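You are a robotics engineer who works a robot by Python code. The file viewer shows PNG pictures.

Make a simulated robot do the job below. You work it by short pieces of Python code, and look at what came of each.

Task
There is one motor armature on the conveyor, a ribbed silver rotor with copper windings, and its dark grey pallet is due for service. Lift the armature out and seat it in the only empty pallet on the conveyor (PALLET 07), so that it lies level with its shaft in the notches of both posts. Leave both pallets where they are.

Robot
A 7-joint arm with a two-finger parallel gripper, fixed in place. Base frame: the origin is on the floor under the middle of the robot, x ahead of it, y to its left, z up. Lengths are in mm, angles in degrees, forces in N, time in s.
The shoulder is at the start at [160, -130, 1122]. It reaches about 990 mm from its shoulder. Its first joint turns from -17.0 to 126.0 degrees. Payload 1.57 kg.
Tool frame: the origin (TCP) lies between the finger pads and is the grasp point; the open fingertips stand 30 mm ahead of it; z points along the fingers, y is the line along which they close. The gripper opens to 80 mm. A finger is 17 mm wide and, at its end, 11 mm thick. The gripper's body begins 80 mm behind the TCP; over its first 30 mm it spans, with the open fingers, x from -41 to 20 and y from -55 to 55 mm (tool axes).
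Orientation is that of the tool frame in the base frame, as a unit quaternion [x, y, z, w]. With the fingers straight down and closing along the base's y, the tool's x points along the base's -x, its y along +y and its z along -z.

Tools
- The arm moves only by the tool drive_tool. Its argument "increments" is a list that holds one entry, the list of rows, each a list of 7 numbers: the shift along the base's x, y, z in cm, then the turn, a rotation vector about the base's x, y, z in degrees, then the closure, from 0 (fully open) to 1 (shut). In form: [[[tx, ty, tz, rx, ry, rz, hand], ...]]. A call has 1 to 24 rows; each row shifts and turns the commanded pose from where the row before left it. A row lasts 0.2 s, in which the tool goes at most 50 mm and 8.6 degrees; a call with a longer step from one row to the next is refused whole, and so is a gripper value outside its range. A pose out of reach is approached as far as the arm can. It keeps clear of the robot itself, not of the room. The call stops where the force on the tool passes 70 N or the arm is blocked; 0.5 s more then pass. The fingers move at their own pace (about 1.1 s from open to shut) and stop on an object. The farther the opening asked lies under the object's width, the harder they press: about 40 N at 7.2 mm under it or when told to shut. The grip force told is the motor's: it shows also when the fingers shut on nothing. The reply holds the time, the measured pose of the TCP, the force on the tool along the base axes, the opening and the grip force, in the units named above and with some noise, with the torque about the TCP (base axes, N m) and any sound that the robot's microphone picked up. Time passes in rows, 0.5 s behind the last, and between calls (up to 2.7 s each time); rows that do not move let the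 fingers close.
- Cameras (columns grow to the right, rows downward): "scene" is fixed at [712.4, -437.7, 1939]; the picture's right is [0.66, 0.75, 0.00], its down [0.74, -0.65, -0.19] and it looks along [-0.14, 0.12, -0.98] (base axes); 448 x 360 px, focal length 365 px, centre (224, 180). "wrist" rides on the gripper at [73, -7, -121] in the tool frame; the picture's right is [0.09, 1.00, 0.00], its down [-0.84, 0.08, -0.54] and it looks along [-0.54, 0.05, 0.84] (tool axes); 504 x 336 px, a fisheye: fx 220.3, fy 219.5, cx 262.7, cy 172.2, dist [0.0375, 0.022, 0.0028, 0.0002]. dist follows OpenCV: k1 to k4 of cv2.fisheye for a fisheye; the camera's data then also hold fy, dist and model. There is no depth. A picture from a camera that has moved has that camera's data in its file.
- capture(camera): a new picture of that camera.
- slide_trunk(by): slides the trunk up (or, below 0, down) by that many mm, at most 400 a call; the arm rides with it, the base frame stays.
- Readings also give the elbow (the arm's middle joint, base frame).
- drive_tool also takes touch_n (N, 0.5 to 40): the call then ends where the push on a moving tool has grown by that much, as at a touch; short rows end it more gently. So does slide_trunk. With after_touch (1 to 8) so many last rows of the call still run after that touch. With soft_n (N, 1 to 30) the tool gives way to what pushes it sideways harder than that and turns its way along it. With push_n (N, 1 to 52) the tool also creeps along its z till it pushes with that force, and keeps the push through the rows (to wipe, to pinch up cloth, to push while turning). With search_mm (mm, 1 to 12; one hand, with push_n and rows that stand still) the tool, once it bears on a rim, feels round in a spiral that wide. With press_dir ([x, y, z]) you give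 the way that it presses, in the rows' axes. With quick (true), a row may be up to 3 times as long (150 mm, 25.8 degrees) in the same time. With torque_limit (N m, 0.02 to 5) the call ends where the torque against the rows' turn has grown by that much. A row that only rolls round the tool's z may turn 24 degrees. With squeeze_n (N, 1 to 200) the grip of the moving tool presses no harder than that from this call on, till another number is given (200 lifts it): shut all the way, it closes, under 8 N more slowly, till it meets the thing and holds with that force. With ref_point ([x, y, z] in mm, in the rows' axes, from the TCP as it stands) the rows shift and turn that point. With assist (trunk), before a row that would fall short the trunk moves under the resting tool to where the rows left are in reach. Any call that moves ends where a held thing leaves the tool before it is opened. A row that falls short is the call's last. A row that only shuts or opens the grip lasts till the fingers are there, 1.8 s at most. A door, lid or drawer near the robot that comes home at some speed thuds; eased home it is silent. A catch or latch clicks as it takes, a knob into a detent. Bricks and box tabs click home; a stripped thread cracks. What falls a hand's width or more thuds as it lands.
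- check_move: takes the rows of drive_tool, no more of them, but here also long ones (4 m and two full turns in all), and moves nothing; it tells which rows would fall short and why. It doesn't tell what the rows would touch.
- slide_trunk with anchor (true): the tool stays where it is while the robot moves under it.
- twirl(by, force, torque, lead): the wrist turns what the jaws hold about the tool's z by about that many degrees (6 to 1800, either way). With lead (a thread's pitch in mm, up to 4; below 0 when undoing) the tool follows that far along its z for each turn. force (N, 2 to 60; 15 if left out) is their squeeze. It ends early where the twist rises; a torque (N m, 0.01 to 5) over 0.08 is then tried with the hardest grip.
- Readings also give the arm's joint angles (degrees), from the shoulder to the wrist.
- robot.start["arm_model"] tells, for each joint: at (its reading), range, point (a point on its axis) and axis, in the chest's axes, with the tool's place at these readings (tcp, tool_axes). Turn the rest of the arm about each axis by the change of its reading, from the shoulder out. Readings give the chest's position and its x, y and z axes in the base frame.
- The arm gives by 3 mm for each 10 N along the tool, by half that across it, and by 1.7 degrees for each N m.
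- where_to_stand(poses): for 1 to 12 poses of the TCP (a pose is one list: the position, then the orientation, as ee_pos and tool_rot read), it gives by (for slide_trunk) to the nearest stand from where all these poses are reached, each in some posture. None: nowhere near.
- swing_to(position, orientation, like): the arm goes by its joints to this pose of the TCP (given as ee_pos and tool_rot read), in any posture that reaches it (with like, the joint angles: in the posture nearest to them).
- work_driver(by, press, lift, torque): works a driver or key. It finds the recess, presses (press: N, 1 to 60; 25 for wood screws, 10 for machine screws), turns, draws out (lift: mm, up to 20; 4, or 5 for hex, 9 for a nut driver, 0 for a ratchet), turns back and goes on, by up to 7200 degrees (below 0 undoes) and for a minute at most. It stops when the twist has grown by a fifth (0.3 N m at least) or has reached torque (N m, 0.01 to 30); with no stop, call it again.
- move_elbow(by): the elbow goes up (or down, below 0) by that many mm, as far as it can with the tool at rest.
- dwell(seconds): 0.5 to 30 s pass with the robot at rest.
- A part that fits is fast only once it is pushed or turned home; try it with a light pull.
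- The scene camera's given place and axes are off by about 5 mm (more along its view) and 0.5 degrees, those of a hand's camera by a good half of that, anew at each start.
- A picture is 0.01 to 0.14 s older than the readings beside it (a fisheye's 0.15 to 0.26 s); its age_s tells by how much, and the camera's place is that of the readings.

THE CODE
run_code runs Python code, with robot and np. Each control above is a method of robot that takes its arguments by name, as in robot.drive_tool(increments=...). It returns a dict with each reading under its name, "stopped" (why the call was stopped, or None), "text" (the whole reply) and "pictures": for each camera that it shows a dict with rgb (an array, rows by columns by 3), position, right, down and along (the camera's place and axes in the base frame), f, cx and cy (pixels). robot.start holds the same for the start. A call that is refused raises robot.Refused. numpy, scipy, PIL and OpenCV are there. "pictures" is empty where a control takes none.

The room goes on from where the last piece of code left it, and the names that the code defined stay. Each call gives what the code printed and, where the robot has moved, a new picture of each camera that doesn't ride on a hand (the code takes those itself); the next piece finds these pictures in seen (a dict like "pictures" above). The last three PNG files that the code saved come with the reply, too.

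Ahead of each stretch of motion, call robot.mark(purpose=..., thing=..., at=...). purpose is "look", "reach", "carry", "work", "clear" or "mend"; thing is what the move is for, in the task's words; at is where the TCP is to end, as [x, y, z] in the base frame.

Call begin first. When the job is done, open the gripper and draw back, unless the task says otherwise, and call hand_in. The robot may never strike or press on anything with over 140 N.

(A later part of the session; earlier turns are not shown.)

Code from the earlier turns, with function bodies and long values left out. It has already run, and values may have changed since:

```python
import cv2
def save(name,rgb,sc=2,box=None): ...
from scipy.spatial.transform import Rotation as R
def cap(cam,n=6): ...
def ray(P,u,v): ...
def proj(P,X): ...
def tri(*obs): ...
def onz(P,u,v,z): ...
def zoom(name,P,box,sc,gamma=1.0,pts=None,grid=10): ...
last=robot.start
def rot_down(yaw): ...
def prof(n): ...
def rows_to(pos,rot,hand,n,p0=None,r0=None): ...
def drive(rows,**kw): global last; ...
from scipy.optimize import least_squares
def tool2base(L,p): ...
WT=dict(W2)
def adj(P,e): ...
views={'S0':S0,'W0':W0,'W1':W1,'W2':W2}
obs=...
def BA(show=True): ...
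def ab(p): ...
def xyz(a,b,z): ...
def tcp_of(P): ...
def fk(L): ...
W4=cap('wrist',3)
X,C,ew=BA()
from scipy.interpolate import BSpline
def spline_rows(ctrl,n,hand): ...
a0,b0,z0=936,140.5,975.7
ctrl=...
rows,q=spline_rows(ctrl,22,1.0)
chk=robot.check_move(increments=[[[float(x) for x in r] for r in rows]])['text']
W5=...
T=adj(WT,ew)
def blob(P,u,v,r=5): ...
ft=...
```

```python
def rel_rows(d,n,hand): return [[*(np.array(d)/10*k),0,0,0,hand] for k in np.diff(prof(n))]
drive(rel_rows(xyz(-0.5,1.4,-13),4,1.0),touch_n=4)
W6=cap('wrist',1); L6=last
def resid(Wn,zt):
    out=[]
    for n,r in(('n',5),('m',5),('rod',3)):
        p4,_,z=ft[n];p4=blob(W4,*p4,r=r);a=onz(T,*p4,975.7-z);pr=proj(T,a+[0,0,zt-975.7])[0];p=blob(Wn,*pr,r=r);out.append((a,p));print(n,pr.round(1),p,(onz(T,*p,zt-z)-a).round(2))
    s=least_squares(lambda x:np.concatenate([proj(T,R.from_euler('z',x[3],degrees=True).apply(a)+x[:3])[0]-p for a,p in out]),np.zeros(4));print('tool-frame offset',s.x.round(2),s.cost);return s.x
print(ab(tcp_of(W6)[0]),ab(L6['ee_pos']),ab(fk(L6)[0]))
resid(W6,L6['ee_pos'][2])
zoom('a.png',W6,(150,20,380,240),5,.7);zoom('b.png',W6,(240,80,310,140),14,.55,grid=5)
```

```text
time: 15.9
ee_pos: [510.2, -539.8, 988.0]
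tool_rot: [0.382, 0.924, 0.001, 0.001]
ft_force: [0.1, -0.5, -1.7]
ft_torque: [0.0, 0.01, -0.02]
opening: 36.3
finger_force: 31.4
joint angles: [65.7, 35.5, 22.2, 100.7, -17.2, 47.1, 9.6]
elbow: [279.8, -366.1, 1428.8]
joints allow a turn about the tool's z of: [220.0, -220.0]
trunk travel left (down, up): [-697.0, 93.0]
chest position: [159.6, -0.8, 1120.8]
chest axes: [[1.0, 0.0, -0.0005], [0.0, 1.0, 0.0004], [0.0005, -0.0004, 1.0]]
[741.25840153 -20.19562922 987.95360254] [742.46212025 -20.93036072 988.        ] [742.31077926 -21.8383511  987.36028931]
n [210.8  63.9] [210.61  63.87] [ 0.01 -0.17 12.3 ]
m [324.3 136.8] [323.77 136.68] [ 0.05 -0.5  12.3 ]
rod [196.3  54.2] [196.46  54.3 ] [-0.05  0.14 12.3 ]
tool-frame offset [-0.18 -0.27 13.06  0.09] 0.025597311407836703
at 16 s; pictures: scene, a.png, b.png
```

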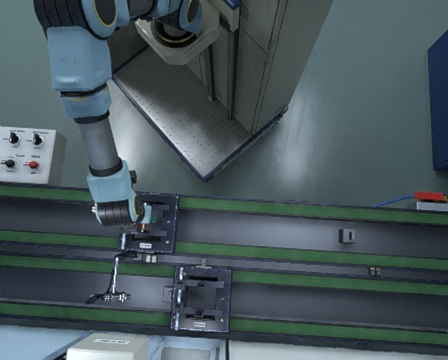

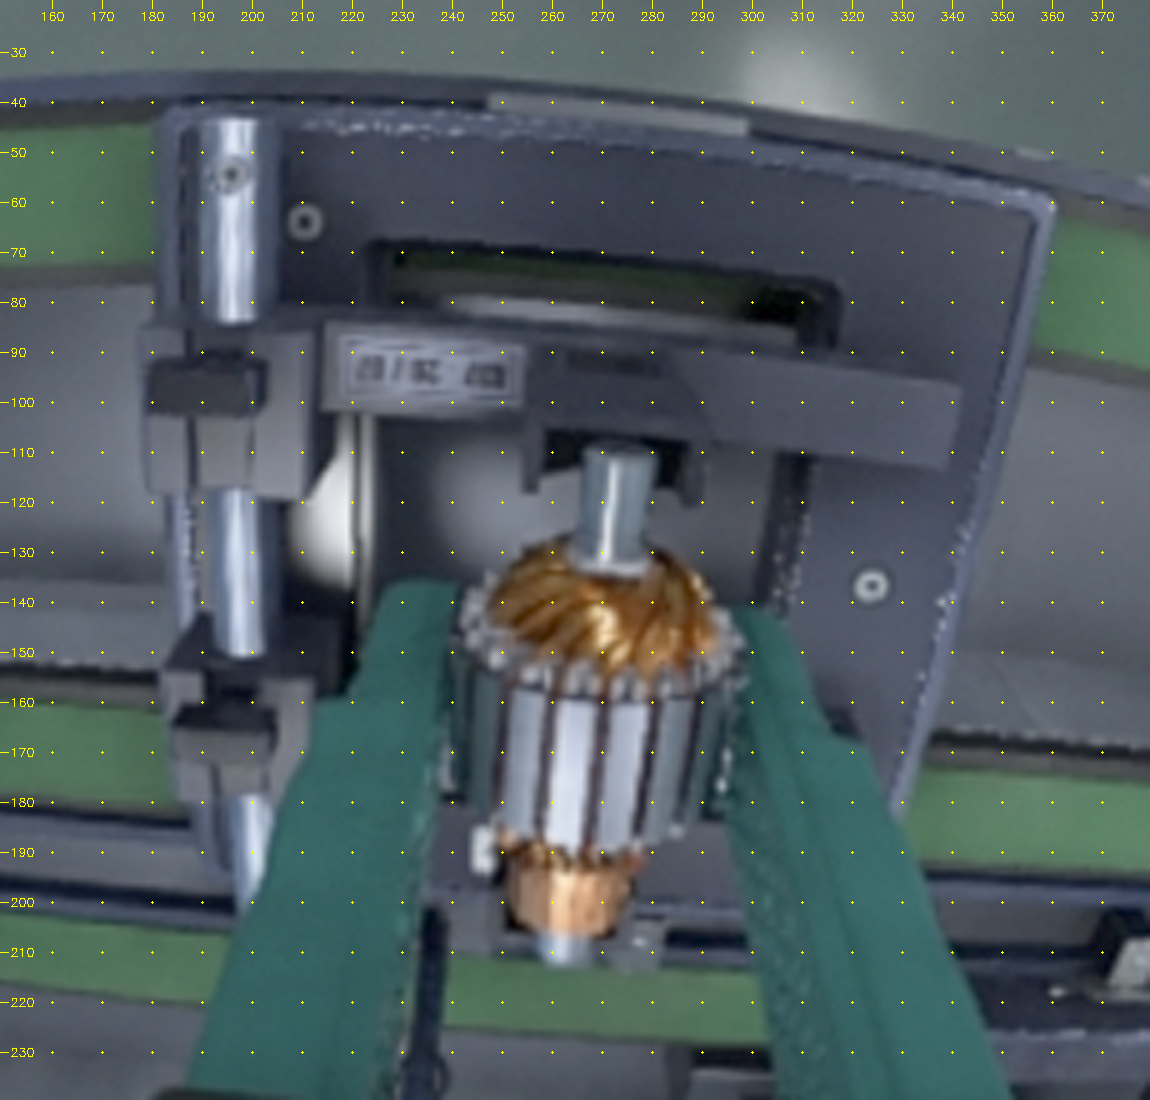

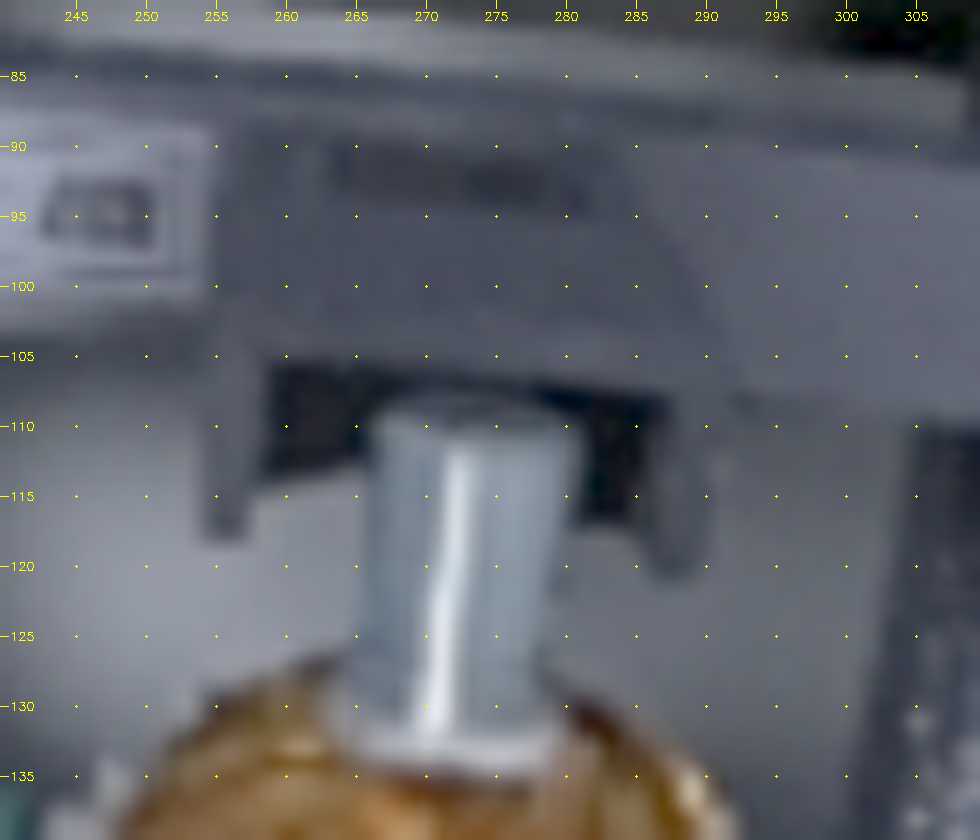

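```python
print([ (onz(T,*uv,988.3-980)).round(1) for uv in[(258.5,104.8),(287.5,107.7)]])
d=xyz(0.3,-0.3,0)/10
rows=[[d[0],d[1],-0.2,0,0,0,1.0]]+[[0,0,-0.2,0,0,0,1.0]]*4+[[0,0,-0.125,0,0,0,1.0]]*3
drive(rows,touch_n=3)
W7=cap('wrist',1); L7=last
print(ab(tcp_of(W7)[0]),ab(L7['ee_pos']),ab(fk(L7)[0]))
resid(W7,L7['ee_pos'][2])
zoom('a.png',W7,(150,20,380,240),5,.7);zoom('b.png',W7,(240,80,310,140),14,.55,grid=5)
```

```text
[array([37.7, -8.9,  8.3]), array([37.6,  8.2,  8.3])]
time: 18.2
ee_pos: [510.3, -539.9, 975.9]
tool_rot: [0.382, 0.924, 0.001, 0.001]
ft_force: [-0.5, 0.2, 0.4]
ft_torque: [-0.01, 0.02, -0.02]
opening: 36.3
finger_force: 31.2
joint angles: [65.4, 36.6, 21.6, 100.9, -17.6, 45.8, 9.8]
elbow: [282.7, -368.2, 1423.5]
joints allow a turn about the tool's z of: [220.0, -220.0]
trunk travel left (down, up): [-697.0, 93.0]
chest position: [159.6, -0.7, 1120.8]
chest axes: [[1.0, 0.0, -0.0004], [0.0, 1.0, 0.0004], [0.0004, -0.0004, 1.0]]
stopped in row 8: the force on the tool changed by as much as was asked; the commanded pose now lies on the row's line, as far along as the tool got
[742.75130769 -20.68140565 975.68744896] [742.6035416  -20.93036072 975.9       ] [742.98490783 -23.34081246 975.57587216]
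n [207.5  65.3] [207.55  64.66] [0.49 0.06 0.2 ]
m [327.6 142.2] [327.66 141.8 ] [0.41 0.02 0.2 ]
rod [191.3  55.2] [191.28  54.46] [ 0.49 -0.01  0.2 ]
tool-frame offset [0.44 0.   0.17 0.03] 0.0024616534693095746
at 18 s; pictures: scene, a.png, b.png
```

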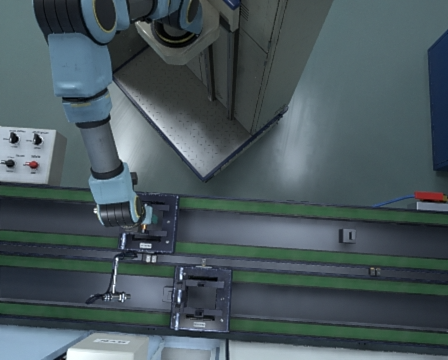

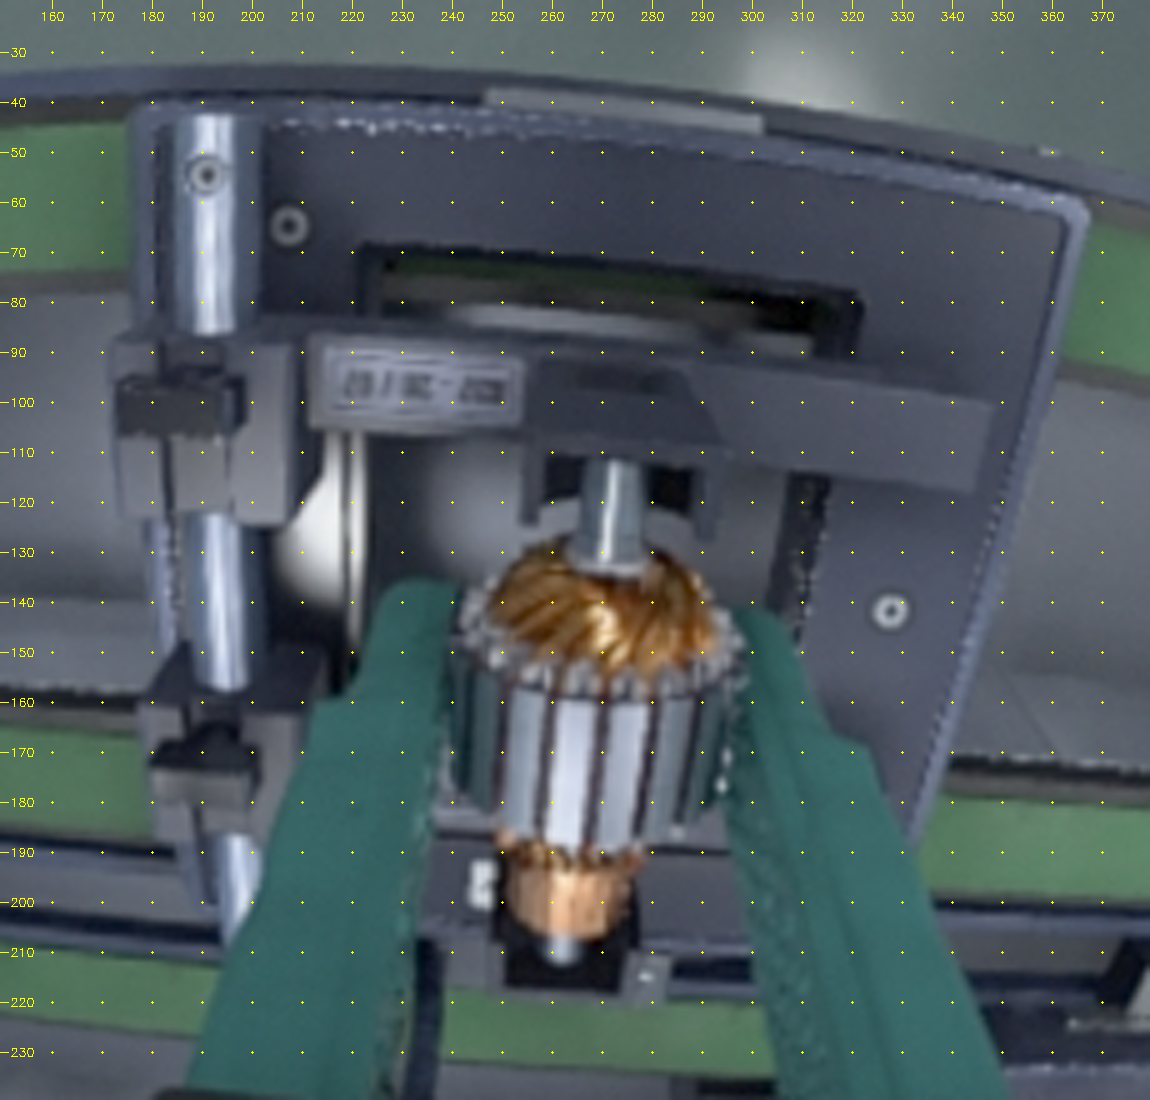

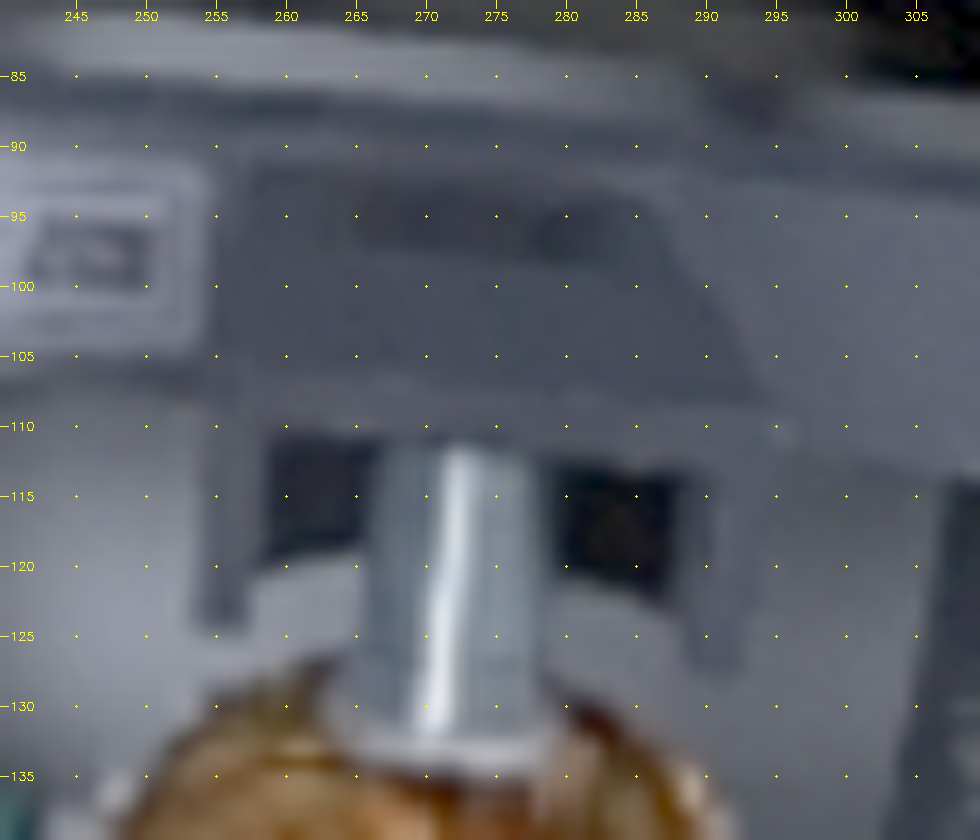

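```python
p0=np.array(last['ee_pos'])
ctrl=[p0,p0+[0,0,45],p0+[0,0,80],p0+xyz(-5,0,110),p0+xyz(-45,0,135)]
rows,q=spline_rows(ctrl,10,0.25)
for r,p in zip(rows,q[:-1]):
    if p[2]-p0[2]>40: r[6]=0.0
robot.mark(purpose='clear',thing='motor armature seated in PALLET 07',at=[float(v) for v in ctrl[-1].round(1)])
drive([[0,0,0,0,0,0,0.25]]+rows)
W8=cap('wrist',1);S8=cap('scene',1)
zoom('a.png',W8,(200,70,330,200),8,.7);zoom('b.png',S8,(80,180,250,345),7,.7)
```

```text
time: 21.4
ee_pos: [478.1, -507.3, 1111.7]
tool_rot: [0.382, 0.924, 0.0, 0.003]
ft_force: [0.9, 0.1, 0.5]
ft_torque: [0.01, 0.01, 0.03]
opening: 80.0
finger_force: 0.1
joint angles: [69.8, 20.3, 24.9, 102.6, -9.7, 59.0, 3.7]
elbow: [236.8, -286.8, 1487.2]
joints allow a turn about the tool's z of: [180.0, -220.0]
trunk travel left (down, up): [-697.0, 93.0]
chest position: [159.5, -0.6, 1120.8]
chest axes: [[1.0, 0.0, -0.0004], [0.0, 1.0, 0.0003], [0.0004, -0.0003, 1.0]]
at 21 s; pictures: scene, a.png, b.png
```

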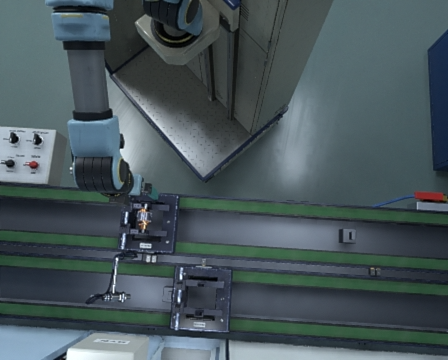

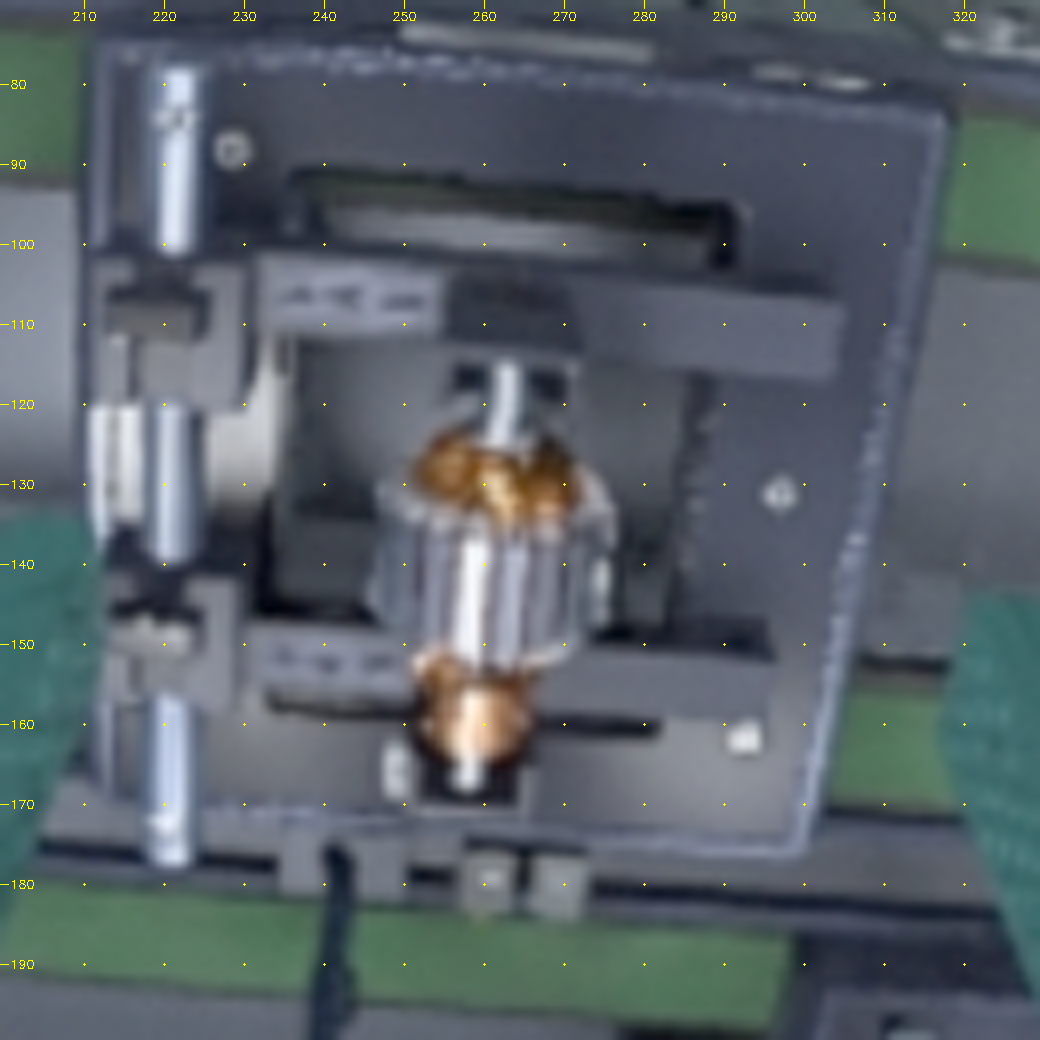

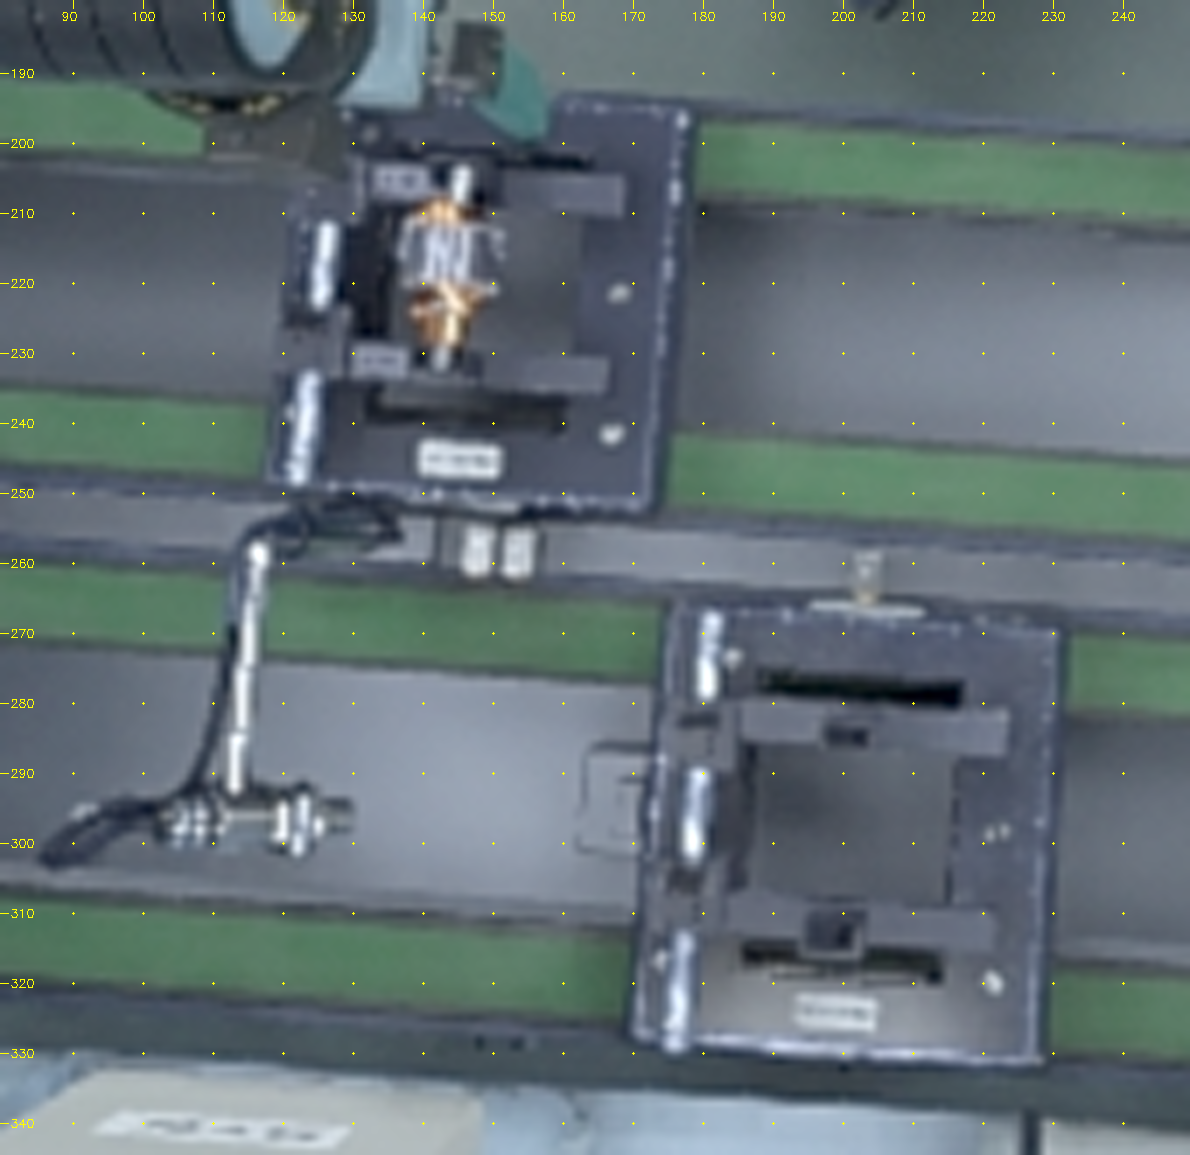

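Request:
hand_in()

```text
Handed in.
```

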